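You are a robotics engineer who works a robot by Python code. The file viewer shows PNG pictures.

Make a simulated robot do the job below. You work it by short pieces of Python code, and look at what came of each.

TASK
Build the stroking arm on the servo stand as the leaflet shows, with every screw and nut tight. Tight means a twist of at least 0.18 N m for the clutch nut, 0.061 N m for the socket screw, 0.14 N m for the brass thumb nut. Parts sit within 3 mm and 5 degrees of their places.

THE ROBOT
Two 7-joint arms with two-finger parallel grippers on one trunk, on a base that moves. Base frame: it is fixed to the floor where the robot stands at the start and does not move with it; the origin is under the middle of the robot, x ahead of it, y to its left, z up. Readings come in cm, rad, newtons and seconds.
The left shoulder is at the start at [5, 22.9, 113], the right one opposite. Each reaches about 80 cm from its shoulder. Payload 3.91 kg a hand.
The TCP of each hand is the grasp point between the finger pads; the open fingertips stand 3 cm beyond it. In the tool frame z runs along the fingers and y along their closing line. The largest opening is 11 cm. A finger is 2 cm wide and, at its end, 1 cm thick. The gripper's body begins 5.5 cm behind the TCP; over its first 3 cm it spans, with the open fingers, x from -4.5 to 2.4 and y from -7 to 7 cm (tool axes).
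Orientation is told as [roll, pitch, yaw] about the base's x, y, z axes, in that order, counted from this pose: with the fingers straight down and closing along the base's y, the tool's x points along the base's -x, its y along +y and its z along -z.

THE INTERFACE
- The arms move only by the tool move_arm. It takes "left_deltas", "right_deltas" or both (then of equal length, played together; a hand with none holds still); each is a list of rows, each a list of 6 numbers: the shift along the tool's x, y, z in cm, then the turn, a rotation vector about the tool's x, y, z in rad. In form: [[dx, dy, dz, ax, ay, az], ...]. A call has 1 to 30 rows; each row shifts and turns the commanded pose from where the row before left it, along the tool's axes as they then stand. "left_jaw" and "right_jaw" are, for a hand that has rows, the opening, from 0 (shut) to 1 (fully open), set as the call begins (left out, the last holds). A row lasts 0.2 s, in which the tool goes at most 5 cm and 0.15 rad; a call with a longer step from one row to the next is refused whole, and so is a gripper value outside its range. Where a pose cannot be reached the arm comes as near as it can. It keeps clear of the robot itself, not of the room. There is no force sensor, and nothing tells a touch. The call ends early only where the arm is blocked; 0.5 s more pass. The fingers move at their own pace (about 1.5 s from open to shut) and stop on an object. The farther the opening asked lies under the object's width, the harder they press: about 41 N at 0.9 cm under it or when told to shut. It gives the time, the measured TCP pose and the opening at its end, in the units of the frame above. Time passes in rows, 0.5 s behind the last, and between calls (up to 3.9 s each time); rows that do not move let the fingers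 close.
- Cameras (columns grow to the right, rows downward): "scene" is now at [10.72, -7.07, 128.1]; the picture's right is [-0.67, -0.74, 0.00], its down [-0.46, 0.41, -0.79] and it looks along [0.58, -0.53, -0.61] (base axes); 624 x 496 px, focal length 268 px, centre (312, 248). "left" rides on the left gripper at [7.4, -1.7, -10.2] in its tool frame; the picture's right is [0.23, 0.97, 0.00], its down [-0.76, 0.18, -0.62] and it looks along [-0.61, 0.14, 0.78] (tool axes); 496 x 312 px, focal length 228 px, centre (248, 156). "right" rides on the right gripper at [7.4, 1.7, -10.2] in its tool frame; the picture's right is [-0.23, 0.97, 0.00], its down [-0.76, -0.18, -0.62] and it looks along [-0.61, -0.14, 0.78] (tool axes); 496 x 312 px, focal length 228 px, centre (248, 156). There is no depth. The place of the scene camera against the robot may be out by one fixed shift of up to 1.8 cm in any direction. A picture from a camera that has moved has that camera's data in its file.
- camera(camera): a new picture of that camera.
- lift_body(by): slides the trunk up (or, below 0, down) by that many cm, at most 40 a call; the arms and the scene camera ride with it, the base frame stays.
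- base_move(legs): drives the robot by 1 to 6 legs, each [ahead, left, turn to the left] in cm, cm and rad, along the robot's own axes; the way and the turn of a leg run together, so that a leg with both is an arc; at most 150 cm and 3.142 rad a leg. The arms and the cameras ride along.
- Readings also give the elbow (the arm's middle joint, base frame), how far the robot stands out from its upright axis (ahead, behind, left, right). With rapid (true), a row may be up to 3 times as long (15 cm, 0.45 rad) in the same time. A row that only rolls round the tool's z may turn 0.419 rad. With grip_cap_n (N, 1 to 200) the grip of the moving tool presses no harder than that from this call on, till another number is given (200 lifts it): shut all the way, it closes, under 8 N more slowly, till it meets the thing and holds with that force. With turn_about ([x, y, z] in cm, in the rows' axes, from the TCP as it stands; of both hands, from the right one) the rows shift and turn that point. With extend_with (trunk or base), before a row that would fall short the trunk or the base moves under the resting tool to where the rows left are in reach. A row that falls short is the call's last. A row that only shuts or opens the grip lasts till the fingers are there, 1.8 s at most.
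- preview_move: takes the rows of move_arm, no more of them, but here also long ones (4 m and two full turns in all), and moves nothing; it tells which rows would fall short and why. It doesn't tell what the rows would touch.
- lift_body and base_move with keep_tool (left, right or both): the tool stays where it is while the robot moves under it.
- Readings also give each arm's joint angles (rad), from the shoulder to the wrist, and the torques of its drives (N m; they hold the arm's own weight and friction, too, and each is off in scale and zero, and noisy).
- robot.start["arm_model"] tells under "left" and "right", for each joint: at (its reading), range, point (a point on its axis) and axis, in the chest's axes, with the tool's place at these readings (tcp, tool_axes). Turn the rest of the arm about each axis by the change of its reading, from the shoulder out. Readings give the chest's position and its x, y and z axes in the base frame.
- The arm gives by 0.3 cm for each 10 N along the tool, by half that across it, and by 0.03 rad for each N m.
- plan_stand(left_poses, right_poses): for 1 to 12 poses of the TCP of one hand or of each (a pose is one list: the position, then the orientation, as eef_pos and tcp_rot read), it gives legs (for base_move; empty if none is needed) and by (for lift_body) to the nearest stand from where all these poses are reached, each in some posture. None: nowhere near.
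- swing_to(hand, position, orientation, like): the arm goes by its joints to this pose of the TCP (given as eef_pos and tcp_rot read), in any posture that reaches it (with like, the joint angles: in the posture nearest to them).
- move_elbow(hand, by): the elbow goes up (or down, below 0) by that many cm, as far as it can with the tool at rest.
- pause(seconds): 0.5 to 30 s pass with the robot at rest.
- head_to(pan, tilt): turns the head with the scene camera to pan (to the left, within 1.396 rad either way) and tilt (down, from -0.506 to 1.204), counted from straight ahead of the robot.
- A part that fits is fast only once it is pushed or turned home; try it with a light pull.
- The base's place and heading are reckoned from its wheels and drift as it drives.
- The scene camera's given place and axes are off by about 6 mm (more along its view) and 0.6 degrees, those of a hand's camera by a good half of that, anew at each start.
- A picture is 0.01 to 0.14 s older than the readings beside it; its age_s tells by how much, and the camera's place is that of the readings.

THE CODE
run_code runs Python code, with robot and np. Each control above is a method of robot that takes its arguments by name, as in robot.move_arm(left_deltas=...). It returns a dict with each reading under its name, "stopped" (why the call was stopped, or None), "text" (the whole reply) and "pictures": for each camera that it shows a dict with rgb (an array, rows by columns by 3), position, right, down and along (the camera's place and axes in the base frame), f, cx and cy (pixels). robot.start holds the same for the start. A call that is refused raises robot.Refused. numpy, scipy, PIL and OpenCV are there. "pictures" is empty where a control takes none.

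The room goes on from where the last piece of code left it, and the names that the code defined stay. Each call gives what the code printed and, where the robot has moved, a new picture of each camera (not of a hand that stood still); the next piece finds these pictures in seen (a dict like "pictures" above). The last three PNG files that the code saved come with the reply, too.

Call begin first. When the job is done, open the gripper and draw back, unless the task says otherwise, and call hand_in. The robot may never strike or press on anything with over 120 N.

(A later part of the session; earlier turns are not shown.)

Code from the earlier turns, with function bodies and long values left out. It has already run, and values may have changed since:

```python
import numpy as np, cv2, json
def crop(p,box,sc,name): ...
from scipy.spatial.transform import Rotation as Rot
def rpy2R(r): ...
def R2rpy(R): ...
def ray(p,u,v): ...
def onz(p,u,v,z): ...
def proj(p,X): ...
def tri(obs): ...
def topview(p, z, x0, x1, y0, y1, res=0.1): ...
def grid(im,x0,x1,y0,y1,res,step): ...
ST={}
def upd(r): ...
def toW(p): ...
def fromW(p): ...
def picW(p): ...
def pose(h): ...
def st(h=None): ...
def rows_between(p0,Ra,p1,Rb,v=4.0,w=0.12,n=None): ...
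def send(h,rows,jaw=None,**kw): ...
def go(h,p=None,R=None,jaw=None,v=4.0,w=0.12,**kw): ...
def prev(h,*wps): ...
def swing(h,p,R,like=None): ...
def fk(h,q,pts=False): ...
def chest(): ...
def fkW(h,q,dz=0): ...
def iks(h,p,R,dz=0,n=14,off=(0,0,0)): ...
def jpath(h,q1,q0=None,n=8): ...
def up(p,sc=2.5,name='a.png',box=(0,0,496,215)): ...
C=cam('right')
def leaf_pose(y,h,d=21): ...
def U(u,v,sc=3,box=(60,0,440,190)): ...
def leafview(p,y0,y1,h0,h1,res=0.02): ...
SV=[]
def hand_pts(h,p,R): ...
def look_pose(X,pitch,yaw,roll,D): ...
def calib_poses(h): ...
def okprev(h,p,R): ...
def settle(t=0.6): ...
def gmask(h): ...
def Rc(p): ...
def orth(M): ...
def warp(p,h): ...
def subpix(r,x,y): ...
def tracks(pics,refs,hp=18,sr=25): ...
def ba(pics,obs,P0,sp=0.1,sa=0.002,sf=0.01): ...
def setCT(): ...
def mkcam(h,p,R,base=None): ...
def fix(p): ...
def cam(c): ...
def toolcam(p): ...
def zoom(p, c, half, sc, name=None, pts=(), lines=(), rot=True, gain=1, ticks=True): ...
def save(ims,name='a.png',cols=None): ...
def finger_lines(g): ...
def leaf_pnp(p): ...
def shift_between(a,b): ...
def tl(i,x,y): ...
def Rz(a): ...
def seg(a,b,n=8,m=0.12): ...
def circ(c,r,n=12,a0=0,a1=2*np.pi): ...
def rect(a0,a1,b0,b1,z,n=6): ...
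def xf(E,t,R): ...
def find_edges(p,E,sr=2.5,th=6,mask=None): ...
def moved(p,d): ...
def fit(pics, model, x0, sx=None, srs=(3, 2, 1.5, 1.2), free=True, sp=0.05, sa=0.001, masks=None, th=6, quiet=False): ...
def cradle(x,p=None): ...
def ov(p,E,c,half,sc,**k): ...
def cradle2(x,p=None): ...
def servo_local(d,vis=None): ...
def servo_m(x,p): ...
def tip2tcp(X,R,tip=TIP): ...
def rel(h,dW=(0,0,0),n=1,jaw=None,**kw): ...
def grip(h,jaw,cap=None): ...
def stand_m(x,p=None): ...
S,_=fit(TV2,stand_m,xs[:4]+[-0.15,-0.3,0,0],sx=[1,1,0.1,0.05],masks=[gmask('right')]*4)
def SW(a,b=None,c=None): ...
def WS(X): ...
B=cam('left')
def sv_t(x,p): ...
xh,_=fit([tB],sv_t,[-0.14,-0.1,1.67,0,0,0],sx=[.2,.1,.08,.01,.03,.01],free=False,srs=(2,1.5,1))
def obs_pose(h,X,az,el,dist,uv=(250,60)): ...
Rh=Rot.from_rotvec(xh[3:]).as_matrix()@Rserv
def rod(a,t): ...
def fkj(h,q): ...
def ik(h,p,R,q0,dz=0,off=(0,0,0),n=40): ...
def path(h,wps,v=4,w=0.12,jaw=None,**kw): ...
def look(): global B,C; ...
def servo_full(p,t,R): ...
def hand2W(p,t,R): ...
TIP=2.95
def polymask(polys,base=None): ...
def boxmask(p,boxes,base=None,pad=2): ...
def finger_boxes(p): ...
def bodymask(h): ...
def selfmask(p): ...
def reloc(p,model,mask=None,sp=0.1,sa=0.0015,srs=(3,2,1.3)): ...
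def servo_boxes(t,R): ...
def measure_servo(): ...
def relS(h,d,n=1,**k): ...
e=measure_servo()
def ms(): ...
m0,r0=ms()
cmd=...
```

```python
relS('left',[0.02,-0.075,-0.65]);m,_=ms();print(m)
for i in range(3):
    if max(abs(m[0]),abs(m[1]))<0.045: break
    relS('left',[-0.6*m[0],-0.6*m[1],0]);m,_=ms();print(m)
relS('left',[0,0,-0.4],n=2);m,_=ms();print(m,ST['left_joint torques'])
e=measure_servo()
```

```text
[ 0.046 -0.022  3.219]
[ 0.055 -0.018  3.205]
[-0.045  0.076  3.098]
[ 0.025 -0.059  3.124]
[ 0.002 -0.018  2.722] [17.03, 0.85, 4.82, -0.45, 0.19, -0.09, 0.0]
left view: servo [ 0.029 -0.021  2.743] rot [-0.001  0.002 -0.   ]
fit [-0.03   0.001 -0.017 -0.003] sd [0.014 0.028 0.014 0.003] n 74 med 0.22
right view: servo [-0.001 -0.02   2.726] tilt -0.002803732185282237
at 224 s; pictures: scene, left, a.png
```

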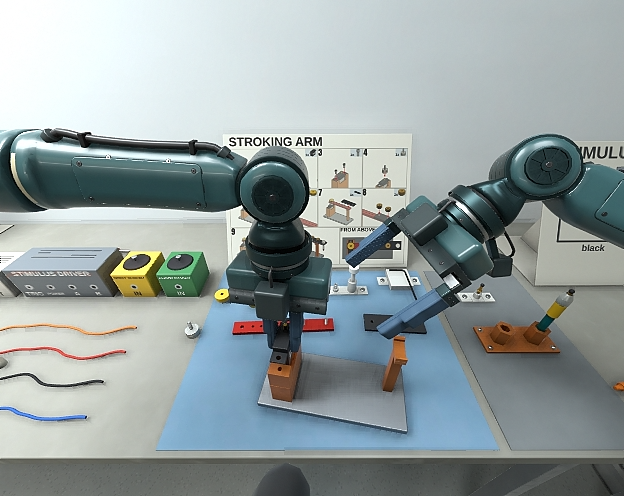

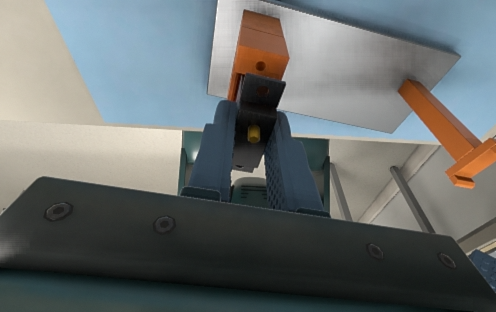

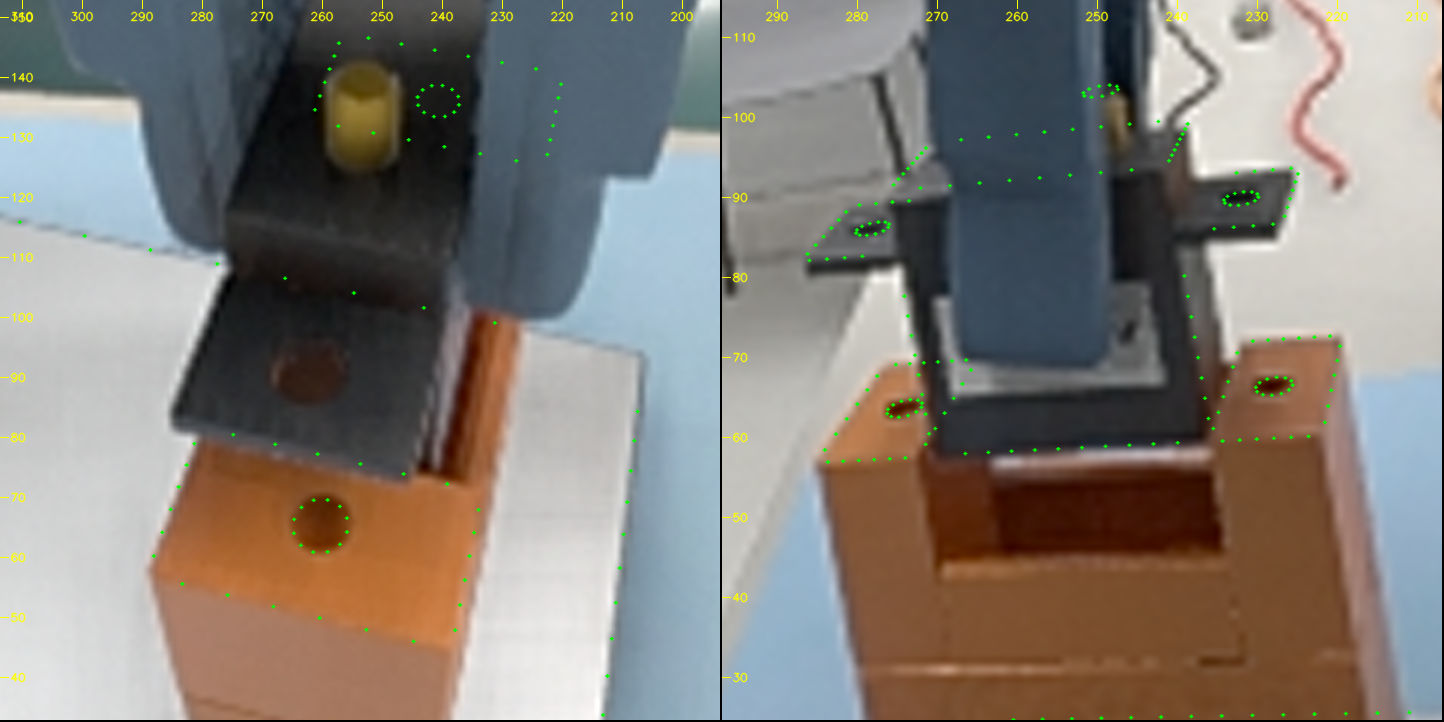

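```python
def step_servo(dz,n=2):
    global m
    z0=m[2];relS('left',[0,0,-dz],n=n);m,_=ms();print(m,'lag',round(m[2]-(z0-dz),2),ST['left_joint torques'][:4]);return m[2]-(z0-dz)
step_servo(0.6);step_servo(0.65)
if abs(m[1])>0.04: relS('left',[0,-0.6*m[1],0]);m,_=ms();print(m)
lag=step_servo(0.55)
e=measure_servo()
```

```text
[-0.044 -0.051  2.128] lag 0.01 [16.54, 1.39, 4.6, 0.37]
[-0.053 -0.055  1.457] lag -0.02 [15.79, -0.01, 4.46, 0.91]
[-0.044 -0.063  1.453]
[-0.039  0.041  0.987] lag 0.08 [16.54, 1.39, 4.73, 0.83]
left view: servo [0.001 0.023 1.021] rot [-0.001  0.002 -0.001]
fit [-0.039  0.013 -0.029 -0.009] sd [0.014 0.028 0.016 0.003] n 79 med 0.23
right view: servo [-0.037  0.036  0.992] tilt -0.009189975678917633
at 227 s; pictures: scene, left, a.png
```

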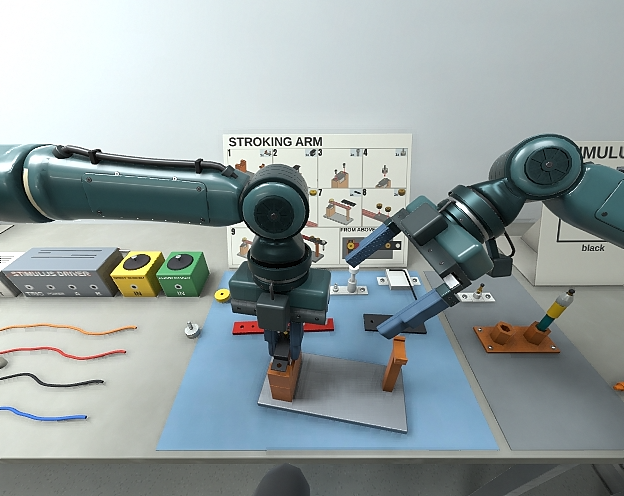

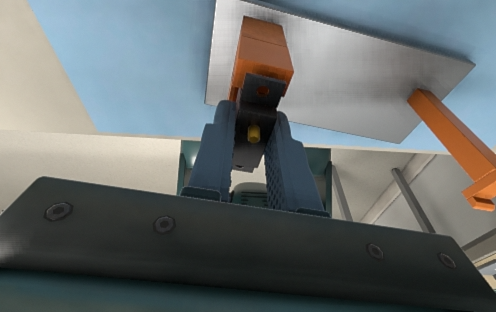

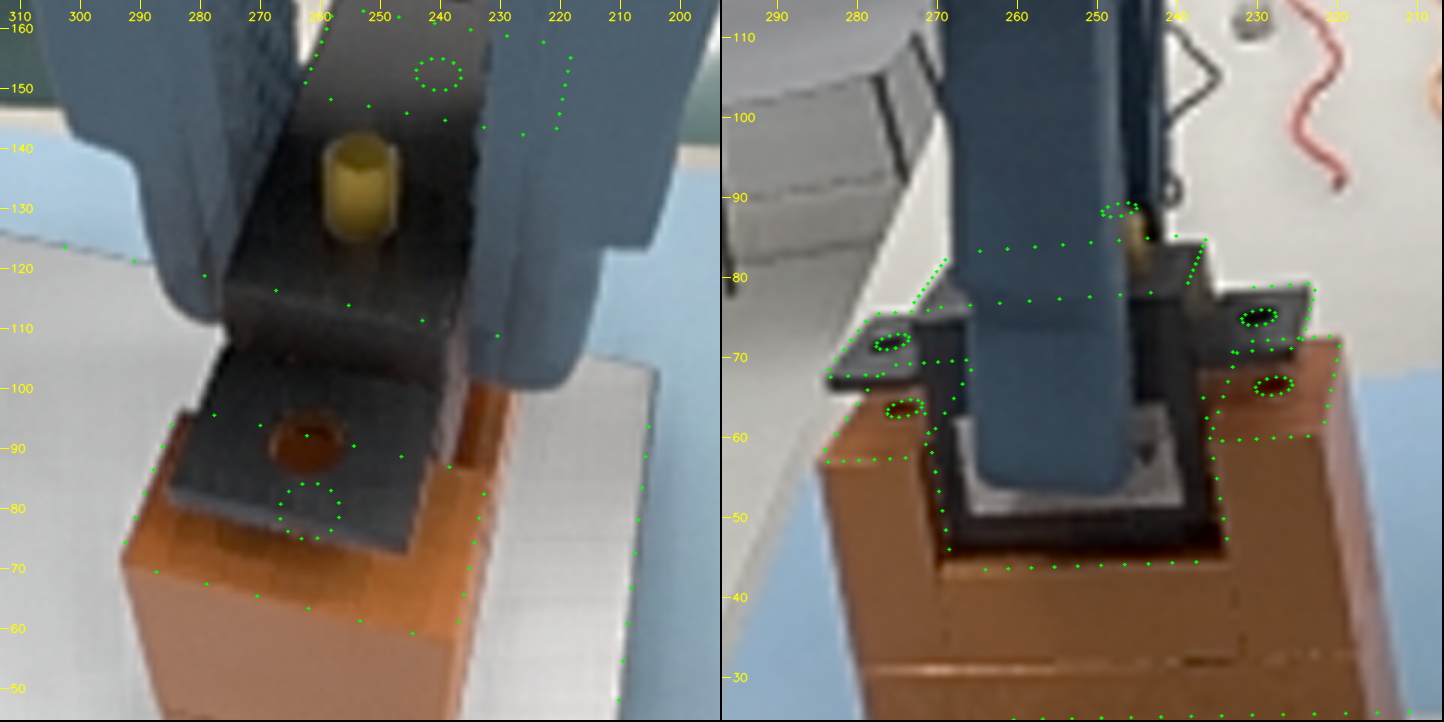

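```python
lag=step_servo(0.4)
if lag<0.2:
    step_servo(0.35);step_servo(0.2)
e=measure_servo()
```

```text
[-0.07   0.057  0.556] lag -0.03 [17.05, 0.39, 4.69, 0.39]
[-0.036  0.006  0.281] lag 0.07 [16.71, 0.07, 4.88, -0.2]
[-0.028  0.007  0.27 ] lag 0.19 [14.9, 0.42, 3.5, 1.27]
left view: servo [ 0.024 -0.004  0.333] rot [ 0.002  0.003 -0.002]
fit [-0.066  0.011 -0.067 -0.007] sd [0.016 0.029 0.017 0.003] n 69 med 0.27
right view: servo [-0.043  0.006  0.266] tilt -0.006898507895967116
at 229 s; pictures: scene, left, a.png
```

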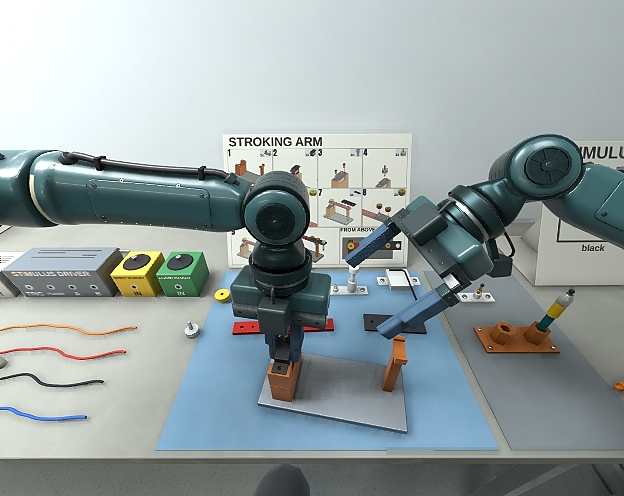

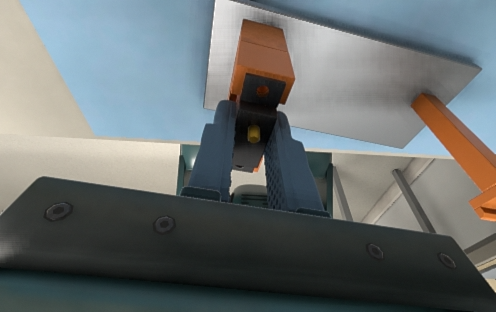

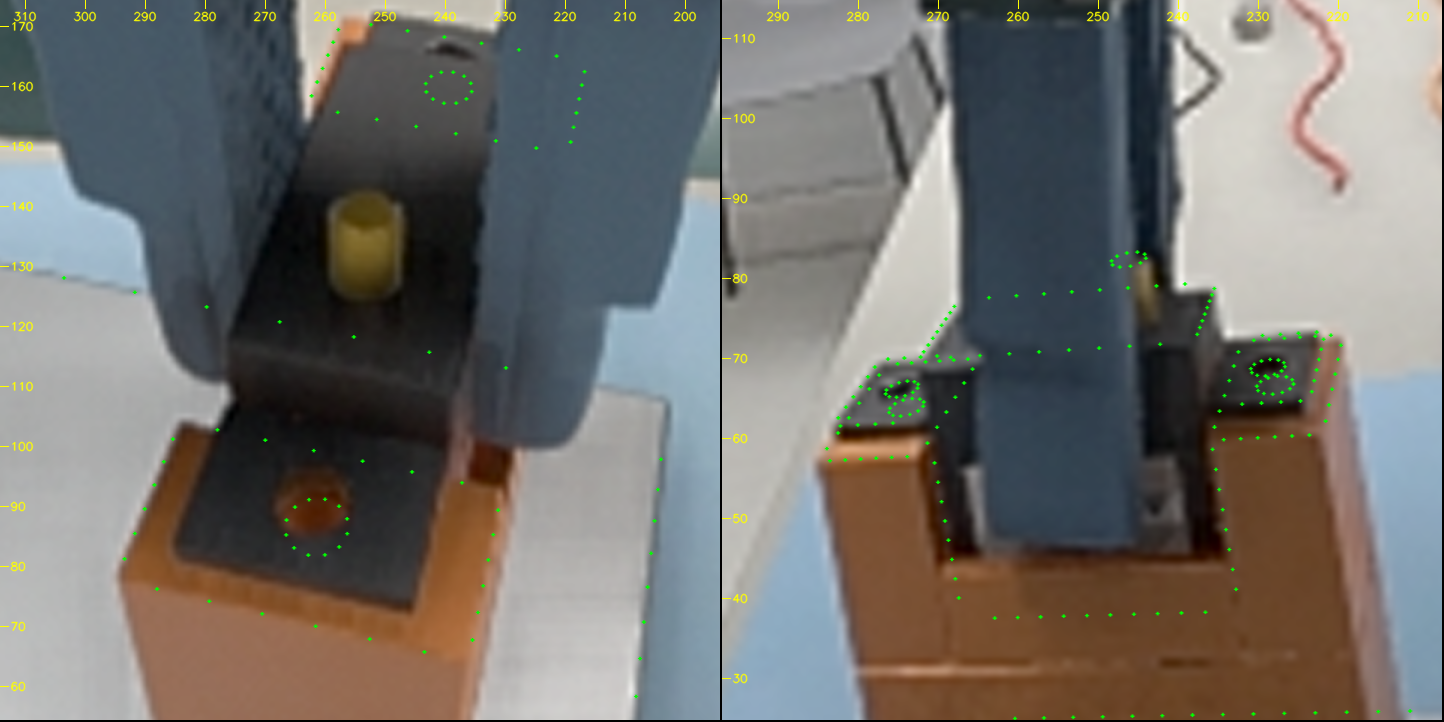

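```python
relS('left',[0.02,0,0]);step_servo(0.3);relS('left',[0,0,0.42]);m,_=ms();print(m)
grip('left',0.36);relS('left',[0,0,5],n=4)
look();st('left')
save([ov(B,stand_m(S),proj(B,SW(0,0,0)),50,7,gain=1.3),ov(C,servo_full(C,SW(0,0,0.26),Rz(S[3])),proj(C,SW(0,0,0.5)),45,8,gain=1.3)])
```

```text
[-0.123  0.     0.158] lag 0.19 [10.75, 0.5, 1.86, 0.89]
[-0.056  0.004  0.28 ]
left pos [ 50.48   3.31 100.47] rpy [ 0.002 -0.125  2.968] gap 4.01 q [1.819, 0.374, -1.623, 1.922, 1.925, -1.553, -1.78] elb [ 50.  33. 120.]
t 232.0 chest [ 16.27   0.42 113.  ]
at 232 s; pictures: scene, left, a.png
```

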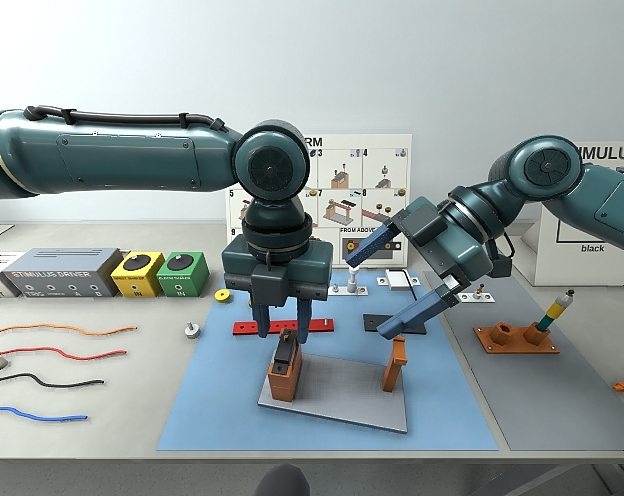

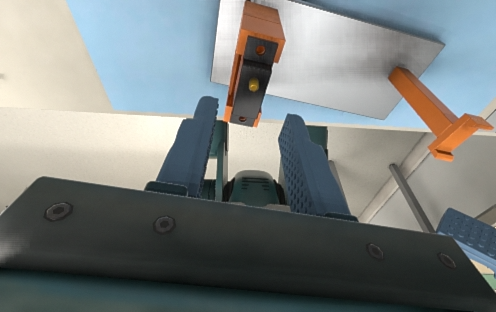

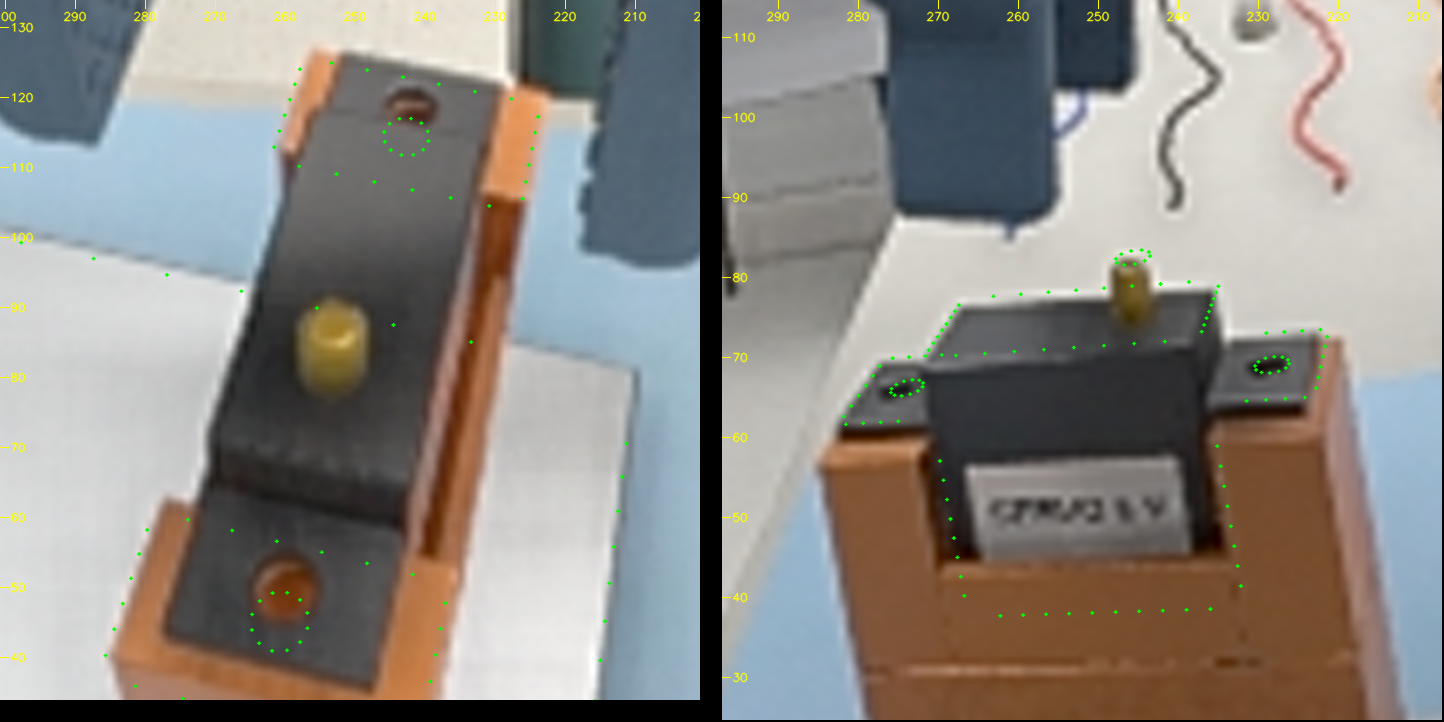

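```python
path('left',[(pose('left')[0]+[0,0,5],pose('left')[1]),([52,18,107],[0,0,-2.2]),([54,30,108],[0,-0.3,-1.4])])
path('right',[([55,-12,108],[0,-0.6,1.3]),([64,-6,103],[0,0,0])])
print(tri([(SV[1],480-721/3,190-215/3),(SV[2],480-187/3,190-318/3),(SV[0],480-1081/3,190-104/3)]))
print(tri([(SV[1],480-801/3,190-199/3),(SV[2],480-287/3,190-297/3),(SV[0],480-1152/3,190-86/3)]))
KV=[]
for p,r_ in (([69,-3,97.5],[0,0,0]),([68,-4,97.5],[0,-0.1,1.2]),([68,-2,97.5],[0,-0.1,-0.9]),([68,-19,95],[0,0,0]),([68,-21,95],[0,-0.1,1.1]),([68,-19,97],[0,-0.1,-0.7])):
    ok,t=okprev('right',p,r_)
    if not ok: print('skip',p,t[:150]);continue
    go('right',p,r_,v=3);KV.append(cam('right'))
save([zoom(c,proj(c,[70.3,-4.5,88]).round(),(60,45),5.5) for c in KV[:3]],'a.png',cols=2)
save([zoom(c,proj(c,[70,-20,87]).round(),(75,70),4.5) for c in KV[3:]],'b.png',cols=2)
```

```text
(array([69.713, -2.075, 86.906]), [array([0.7, 0.2]), array([-0.5, -0.9]), array([-0.3,  0.6])])
(array([69.698, -5.495, 87.045]), [array([0.2, 1. ]), array([ 0. , -0.9]), array([-0. , -0.3])])
at 256 s; pictures: scene, right, left, a.png, b.png
```

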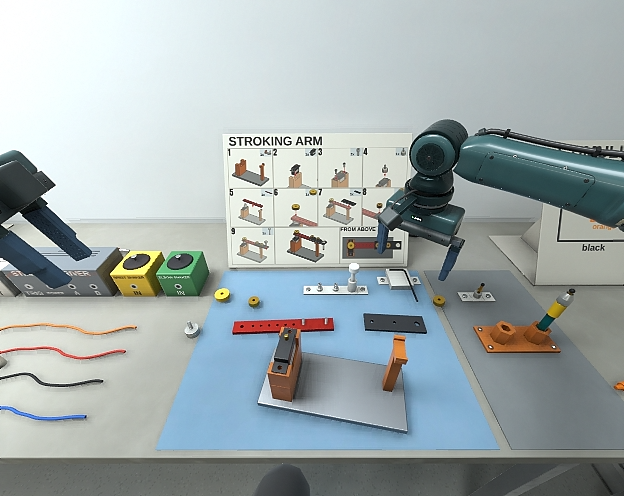

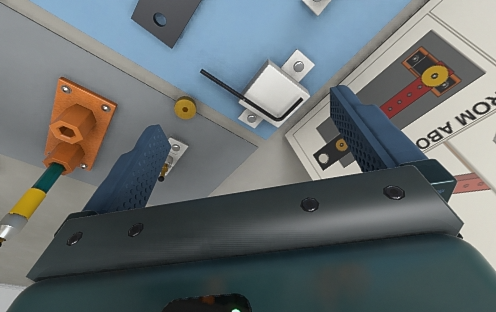

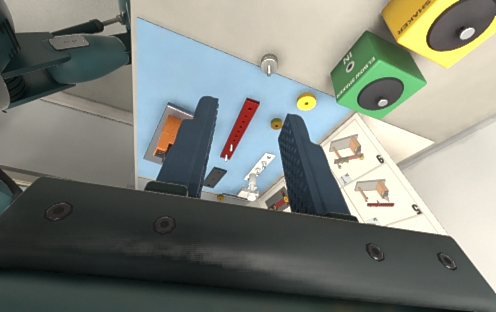

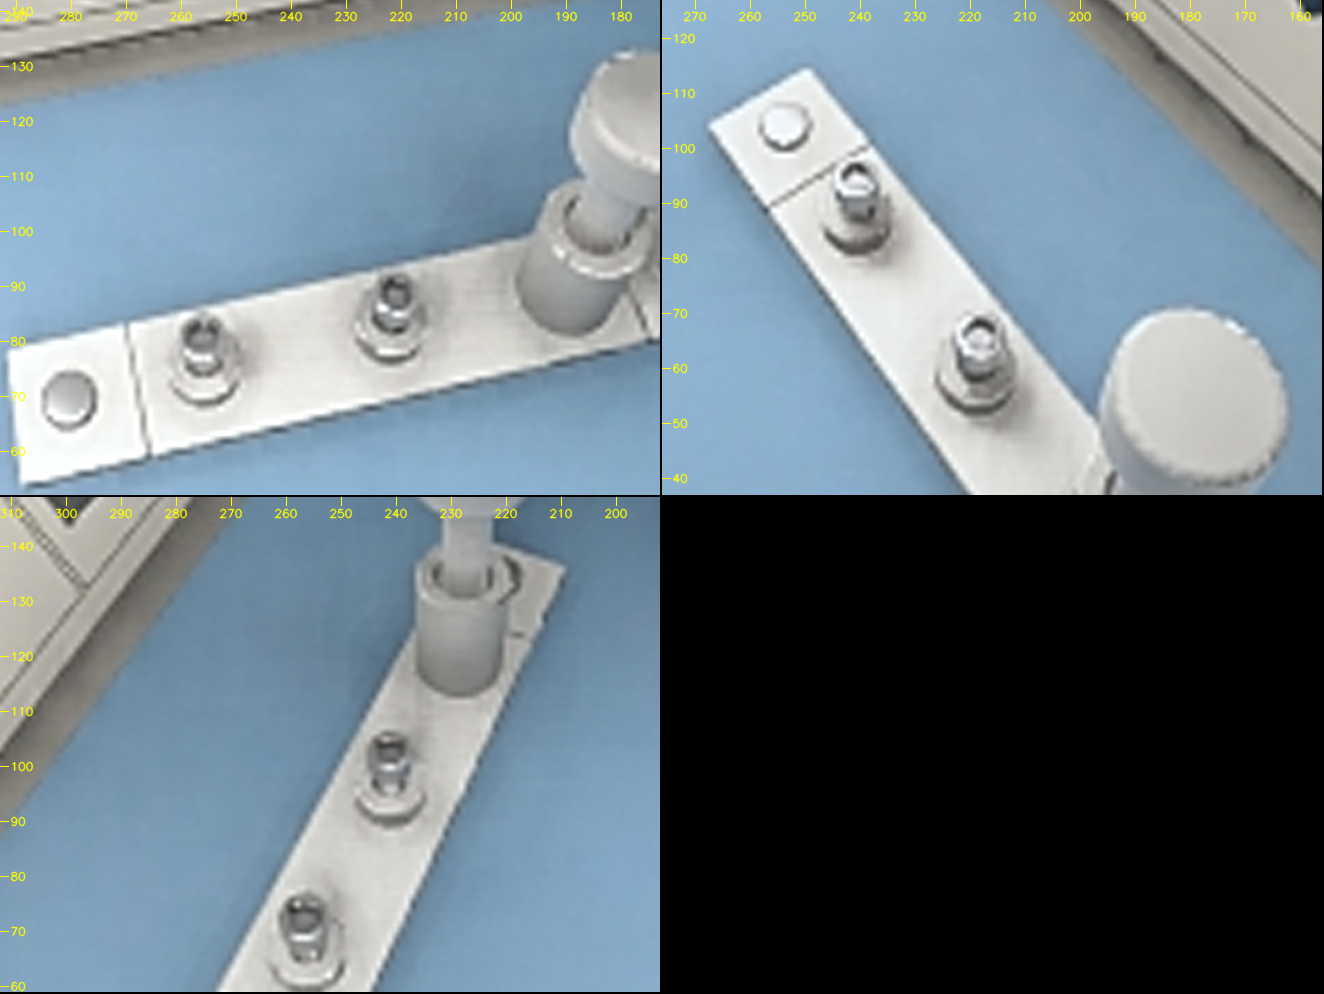

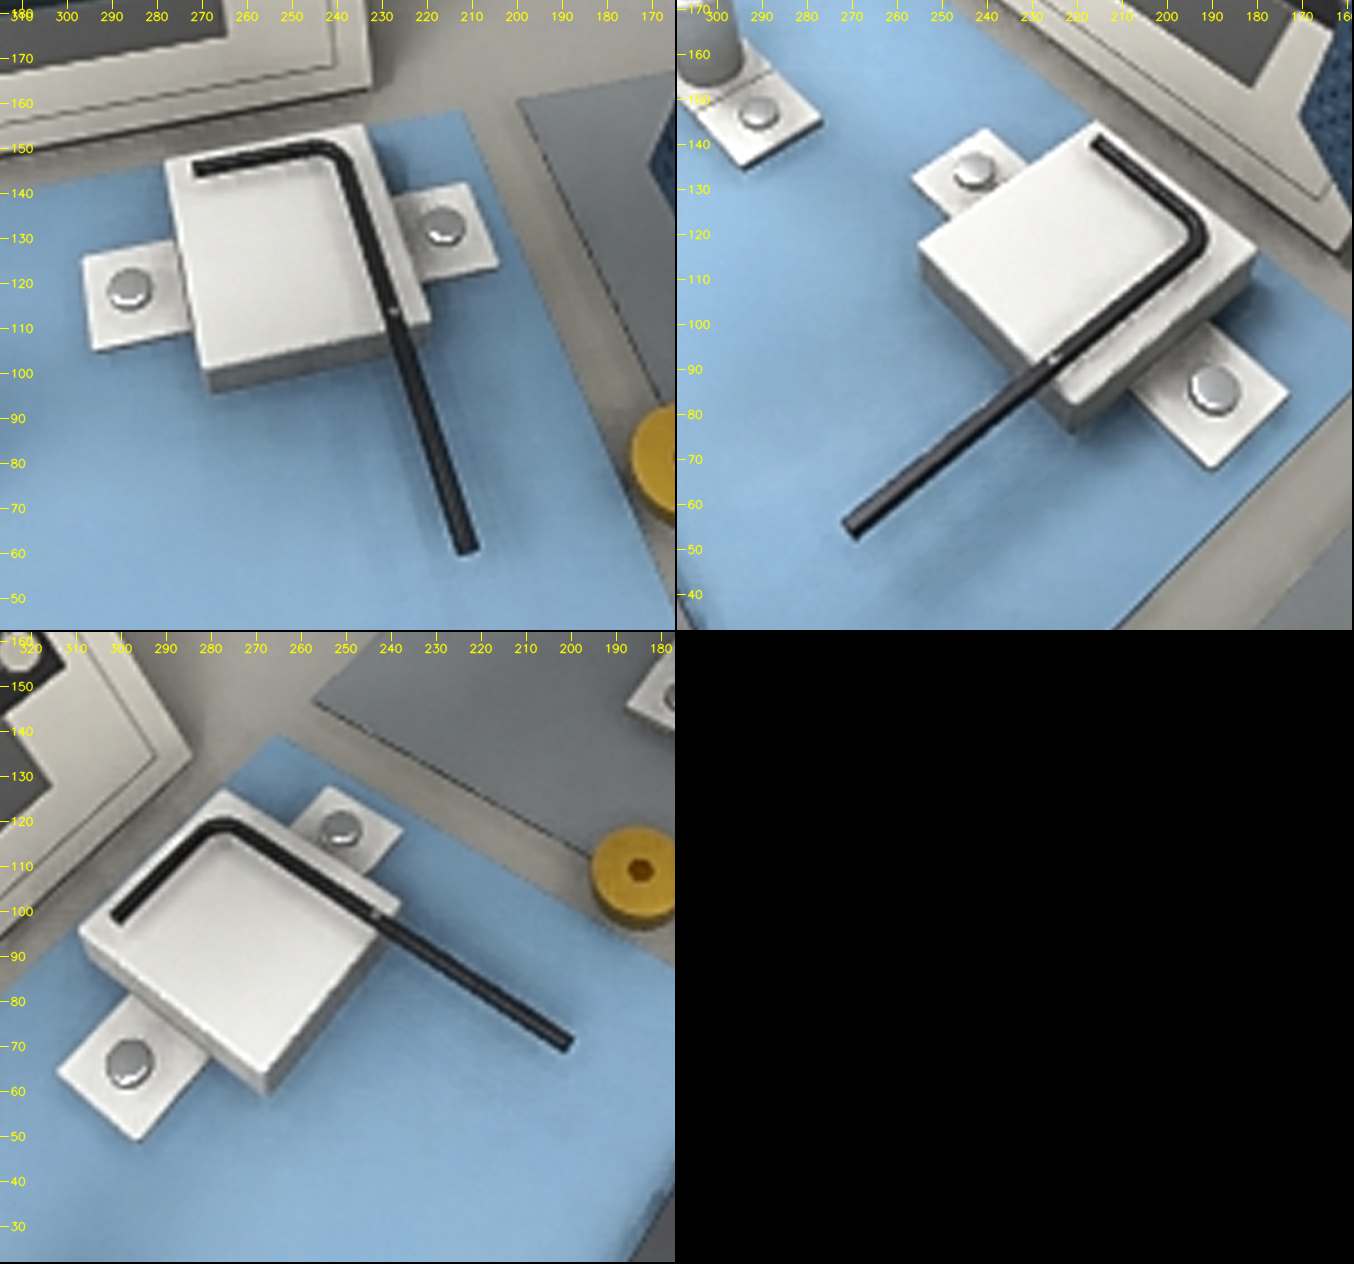

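```python
G={}
for k,L in dict(s1=[(0,256.2,80.6),(1,240.5,94),(2,257,73.3)],s2=[(0,220.9,88.8),(1,218,65.5),(2,241.3,103.2)],
   ktip=[(3,210.7,60.5),(4,270.3,54),(5,199.7,70.3)],kshort=[(3,272,145.3),(4,216.3,141),(5,301.7,97.7)],kmid=[(3,227.5,113.5),(4,225.5,92.3),(5,243.5,99.5)],
   bNL=[(3,270,100.7),(4,255.3,118),(5,268,64)],bNR=[(3,219.3,111.7),(4,221.5,83),(5,237.7,101.5)],bFR=[(3,234,155.5),(4,180.3,116.3),(5,277,127.3)],bFL=[(3,278.3,147.7),(4,215.7,145.3),(5,309.5,96)],
   matc=[(3,212,158.3),(5,265,139.3)],nut2=[(5,184.5,109.3)]).items():
    if len(L)>1: G[k],e=tri([(KV[i],u,v) for i,u,v in L]);print(k,G[k],np.abs(e).max())
po,Ro=obs_pose('right',[69.6,-4.5,87],0.15,0.5,19,(250,55));print(po,R2rpy(Ro),hand_pts('right',po,Ro).round(1))
```

```text
s1 [69.522 -1.974 87.165] 0.9
s2 [69.52  -5.379 87.184] 1.0
ktip [ 65.111 -21.188  86.811] 0.8
kshort [ 74.391 -17.776  86.816] 0.6
kmid [ 69.833 -21.161  87.   ] 0.4
bNL [ 69.688 -17.228  86.563] 0.7
bNR [ 69.639 -21.877  86.656] 0.5
bFR [ 74.954 -21.963  86.597] 0.1
bFL [ 75.036 -17.238  86.553] 0.4
matc [ 75.777 -24.856  85.279] 0.1
[65.84  -6.395 94.266] [ 0.    -0.816  0.206] [[ 65.9   0.8  91.5]
 [ 67.2   1.   92.9]
 [ 68.7 -12.9  91.5]
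 [ 70.1 -12.7  92.9]
 [ 63.5   0.3 101.3]
 [ 66.4 -13.4 101.3]
 [ 58.9  -0.7  96.3]
 [ 61.7 -14.4  96.3]
 [ 52.2  -6.9  93.1]]
at 256 s; pictures: none, as the robot has not moved
```

```python
po,Ro=obs_pose('right',[69.5,-4.2,86.8],-0.7,0.68,19.5,(250,45));print(po,R2rpy(Ro),hand_pts('right',po,Ro).round(1))
print(okprev('right',po+[0,0,5],Ro))
path('right',[([68,-15,103],[0,-0.1,-0.6]),(po+[0,0,6],Ro),(po,Ro)],v=3)
C=cam('right');KV.append(C);st('right')
save([zoom(C,proj(C,[69.5,-5.2,87.5]).round(),(55,45),11)])
```

```text
[66.408 -3.385 95.423] [ 0.    -0.671 -0.646] [[ 71.5   1.5  92.5]
 [ 72.7   0.6  93.7]
 [ 63.1  -9.6  92.5]
 [ 64.3 -10.6  93.7]
 [ 70.7   2.1 102.5]
 [ 62.3  -9.  102.5]
 [ 66.4   5.4  98.2]
 [ 58.   -5.8  98.2]
 [ 57.1   6.5  96.2]]
(True, 'every row is in reach')
right pos [66.33 -3.32 95.49] rpy [-0.002 -0.667 -0.651] gap 10.99 q [1.717, 0.152, -1.813, 1.651, 1.136, -1.705, 2.143] elb [ 52. -25. 117.]
t 258.2 chest [ 16.22   0.47 112.86]
at 258 s; pictures: scene, right, a.png
```

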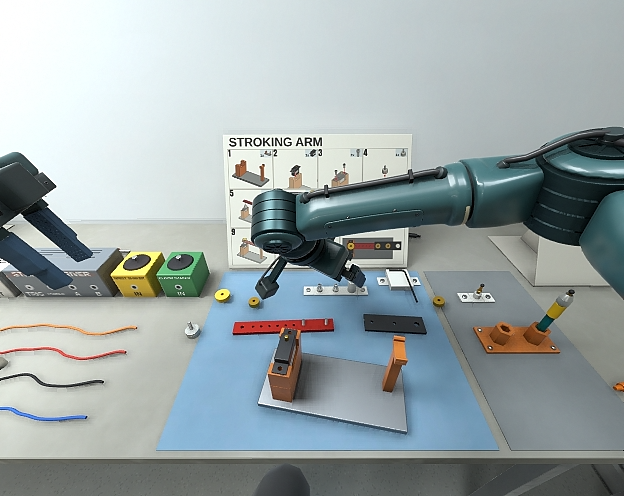

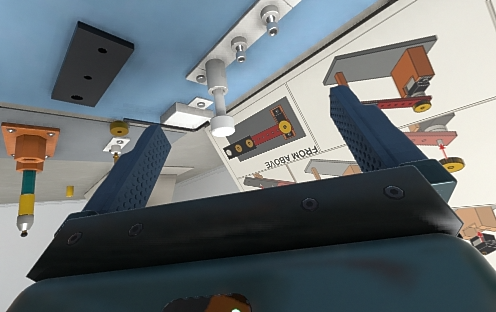

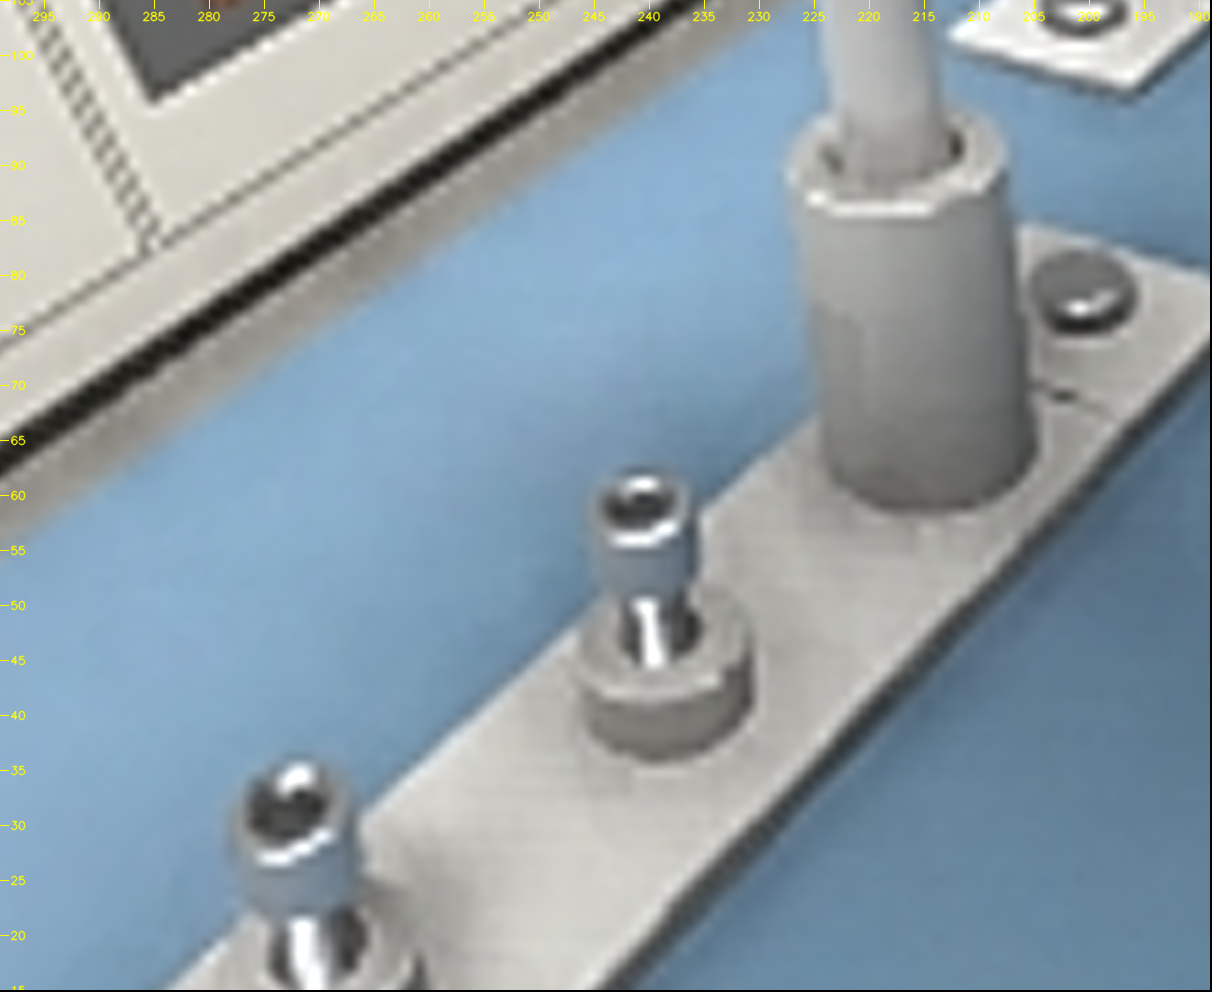

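```python
CMD={h:list(pose(h)) for h in('left','right')}
def send(h,rows,jaw=None,free=True,**kw):
    r=None
    for i in range(0,len(rows),30):
        rr=[[float(x) for x in q] for q in rows[i:i+30]];a={h+'_deltas':rr}
        if jaw is not None: a[h+'_jaw']=float(jaw)
        r=upd(robot.move_arm(**a,**kw));p,R=CMD[h]
        for q in rr: p=p+R@q[:3];R=R@Rot.from_rotvec(q[3:]).as_matrix()
        p1,R1=pose(h);rv=Rot.from_matrix(R.T@R1).as_rotvec();e=np.linalg.norm(p1-p)
        if r.get('stopped') or (free and (e>0.6 or np.linalg.norm(rv)>0.04)):
            print('aim reset',h,(p1-p).round(2),rv.round(3),r['text'][:200] if r.get('stopped') else '');CMD[h]=[p1,R1];r['bad']=True;break
        if free and np.abs(rr).max()>0.3 : p=p+0.15*(p1-p);R=R@Rot.from_rotvec(0.15*rv).as_matrix()
        CMD[h]=[p,orth(R)]
    return r
def path(h,wps,v=4,w=0.12,jaw=None,**kw):
    p0,Ra=CMD[h];rows=[]
    for p,R in wps:
        p=p0 if p is None else np.array(p,float);R=Ra if R is None else rpy2R(R) if np.ndim(R)==1 else R
        rows+=rows_between(p0,Ra,p,R,v,w);p0,Ra=p,R
    return send(h,rows,jaw,**kw)
def go(h,p=None,R=None,jaw=None,v=4,w=0.12,**kw): return path(h,[(p,R)],v,w,jaw,**kw)
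def rel(h,dW=(0,0,0),n=1,jaw=None,**kw):
    d=CMD[h][1].T@np.array(dW,float)/n
    return send(h,[list(d)+[0,0,0]]*n,jaw,**kw)
def yawR(a): return rpy2R([0,0,a])
def aimp(Xt,Xw,R): return np.array(Xw,float)-R@np.array(Xt,float)
Rg=yawR(1.1);pg=aimp([0.42,0,TIP-0.52],G['s1'],Rg)
path('right',[(CMD['right'][0]+[0,0,6],None),(pg+[0,0,9],yawR(0.2)),(pg+[0,0,7],Rg)],jaw=0.17,v=3)
go('right',pg+[0,0,1.2],v=2)
po,Ro=obs_pose('left',G['s1'],-1.0,0.55,27,(248,60));print(po,R2rpy(Ro),hand_pts('left',po,Ro).round(1),okprev('left',po,Ro))
```

```text
[63.952  8.221 99.067] [ 0.    -0.748 -1.077] [[ 70.7  10.4  96.2]
 [ 71.4   9.1  97.5]
 [ 58.4   3.7  96.2]
 [ 59.1   2.5  97.5]
 [ 69.9  11.9 106.2]
 [ 57.6   5.3 106.2]
 [ 67.5  16.4 101.5]
 [ 55.2   9.7 101.5]
 [ 55.5  19.   98.9]] (True, 'every row is in reach')
at 263 s; pictures: scene, right
```

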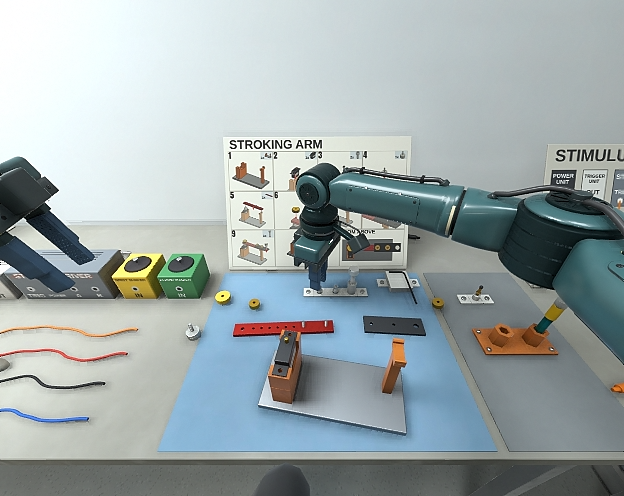

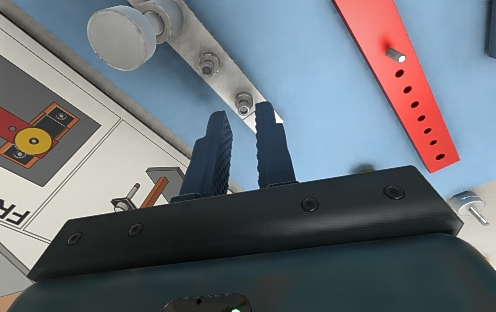

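```python
po,Ro=obs_pose('left',G['s1'],-1.65,0.5,25,(248,65));print(po,R2rpy(Ro),hand_pts('left',po,Ro).round(1),okprev('left',po,Ro))
path('left',[(po+[-3,8,6],Ro),(po,Ro)],jaw=1,v=3)
look();st()
def fl_W(p): return [p['tcp']+np.array([[1,s_*p['gap']/2,0],[1,s_*p['gap']/2,TIP],[-1,s_*p['gap']/2,TIP],[-1,s_*p['gap']/2,0]])@p['R'].T for s_ in(1,-1)]
save([zoom(C,proj(C,G['s1']).round(),30,11,pts=[G['s1']],lines=fl_W(C),gain=1.3),zoom(B,proj(B,G['s1']).round(),30,11,pts=[G['s1']],lines=fl_W(C))])
```

```text
[71.135  8.375 97.299] [ 0.    -0.78  -1.729] [[ 77.8   5.9  94.5]
 [ 77.6   4.5  95.9]
 [ 64.    8.1  94.5]
 [ 63.8   6.7  95.9]
 [ 78.2   7.9 104.4]
 [ 64.3  10.1 104.4]
 [ 78.9  12.8  99.5]
 [ 65.1  15.   99.5]
 [ 71.   22.   96.7]] (True, 'every row is in reach')
left pos [71.33  8.16 97.39] rpy [ 0.    -0.774 -1.719] gap 10.99 q [1.564, 0.564, -1.644, 1.232, 2.316, -1.162, -1.237] elb [ 48.  38. 113.]
right pos [69.7  -1.56 90.68] rpy [0.003 0.    1.105] gap 1.81 q [1.517, 0.178, -1.609, 1.183, 1.543, -1.506, -0.096] elb [ 52. -26. 112.]
t 266.1 chest [ 16.17   0.51 113.53]
at 266 s; pictures: scene, left, a.png
```

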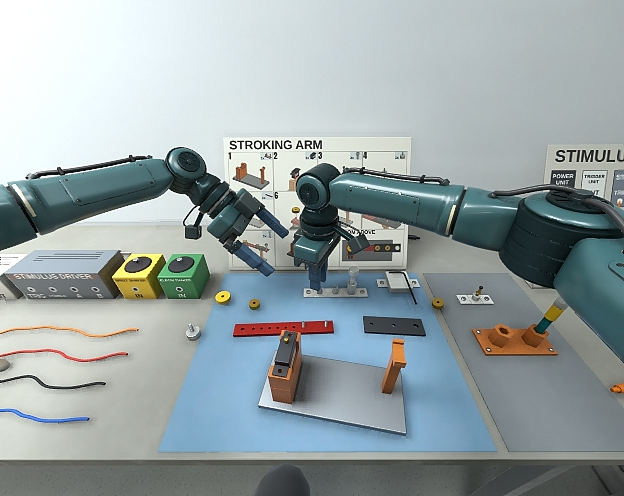

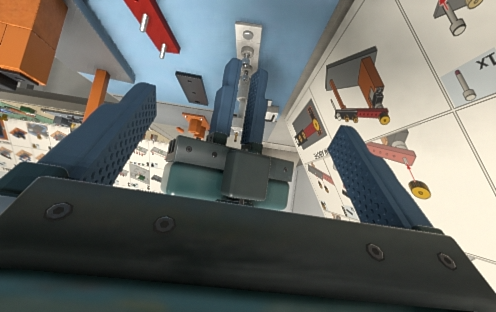

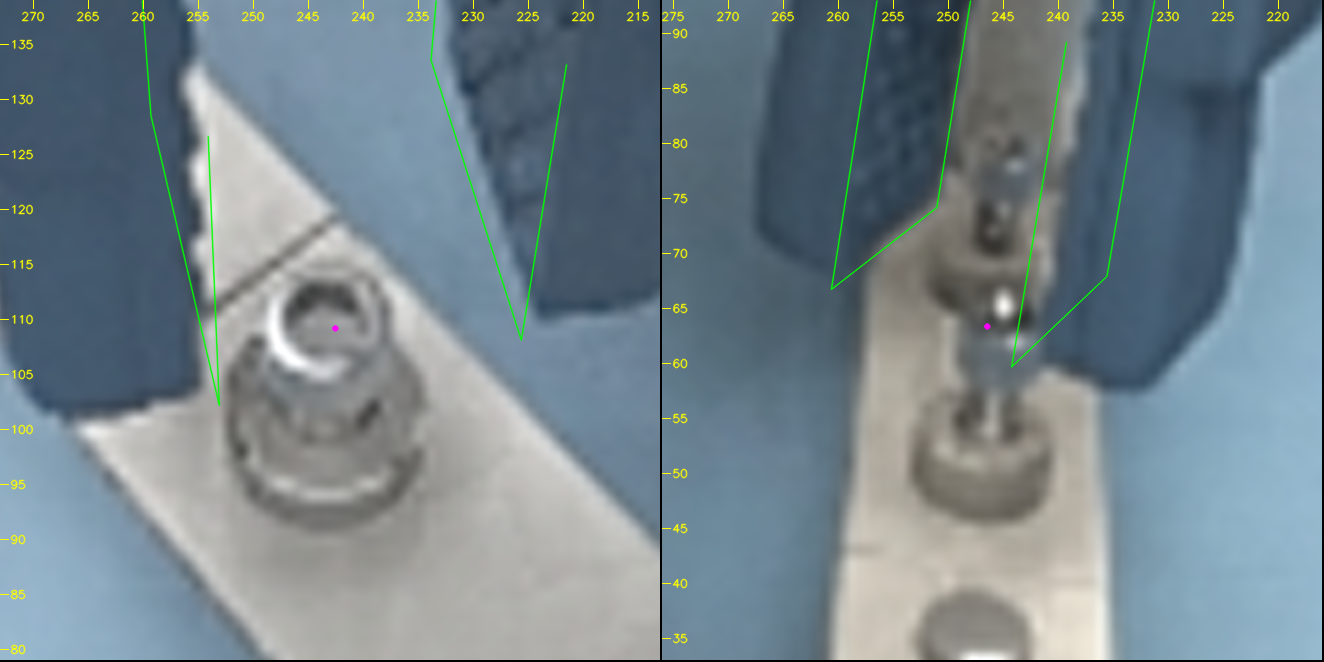

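```python
TIP=2.9
rel('right',[0,0,-1.15],n=2);look();st('right')
save([zoom(C,proj(C,G['s1']).round(),30,11,pts=[G['s1']],lines=fl_W(C),gain=1.3),zoom(B,proj(B,G['s1']).round(),30,11,pts=[G['s1']],lines=fl_W(C))])
print(C['R'].T@(G['s1']-C['tcp']))
```

```text
right pos [69.82 -1.68 89.5 ] rpy [0.005 0.    1.105] gap 1.81 q [1.497, 0.176, -1.616, 1.175, 1.529, -1.489, -0.101] elb [ 52. -26. 111.]
t 266.8 chest [ 16.18   0.5  113.52]
[0.306 0.16  2.342]
at 267 s; pictures: scene, right, a.png
```

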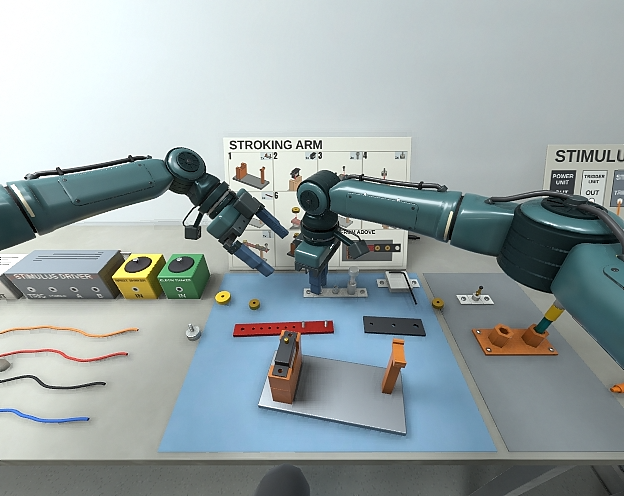

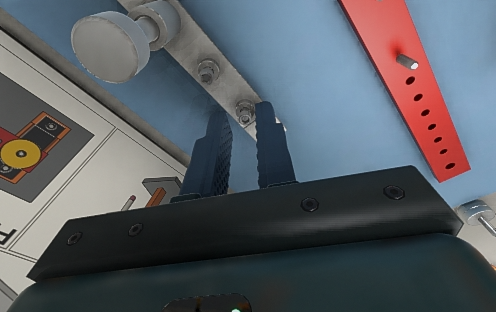

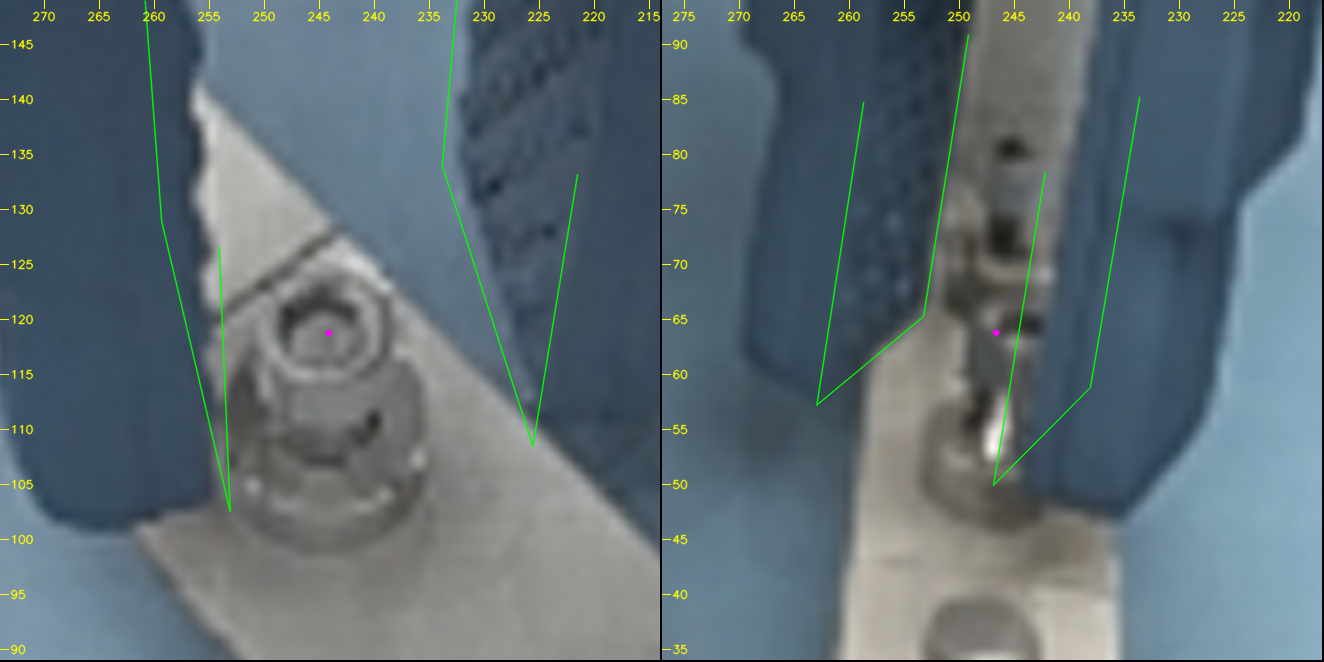

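```python
send('right',[[-0.13,0.15,0,0,0,0]]);C=cam('right');im0=zoom(C,(243,115),22,10,gain=1.3)
print(grip('right',0,15));C=cam('right');im1=zoom(C,(243,115),22,10,gain=1.3)
rel('right',[0,0,1.6],n=4);look();st('right')
save([im0,im1,zoom(C,(243,115),22,10,gain=1.3),zoom(B,proj(B,G['s1']+[0,0,1]).round(),22,10)],cols=2)
```

```text
0.72
right pos [69.65 -1.51 91.21] rpy [0.003 0.    1.104] gap 0.72 q [1.52, 0.18, -1.597, 1.19, 1.541, -1.518, -0.091] elb [ 52. -26. 112.]
t 269.7 chest [ 16.18   0.5  113.52]
at 270 s; pictures: scene, right, a.png
```

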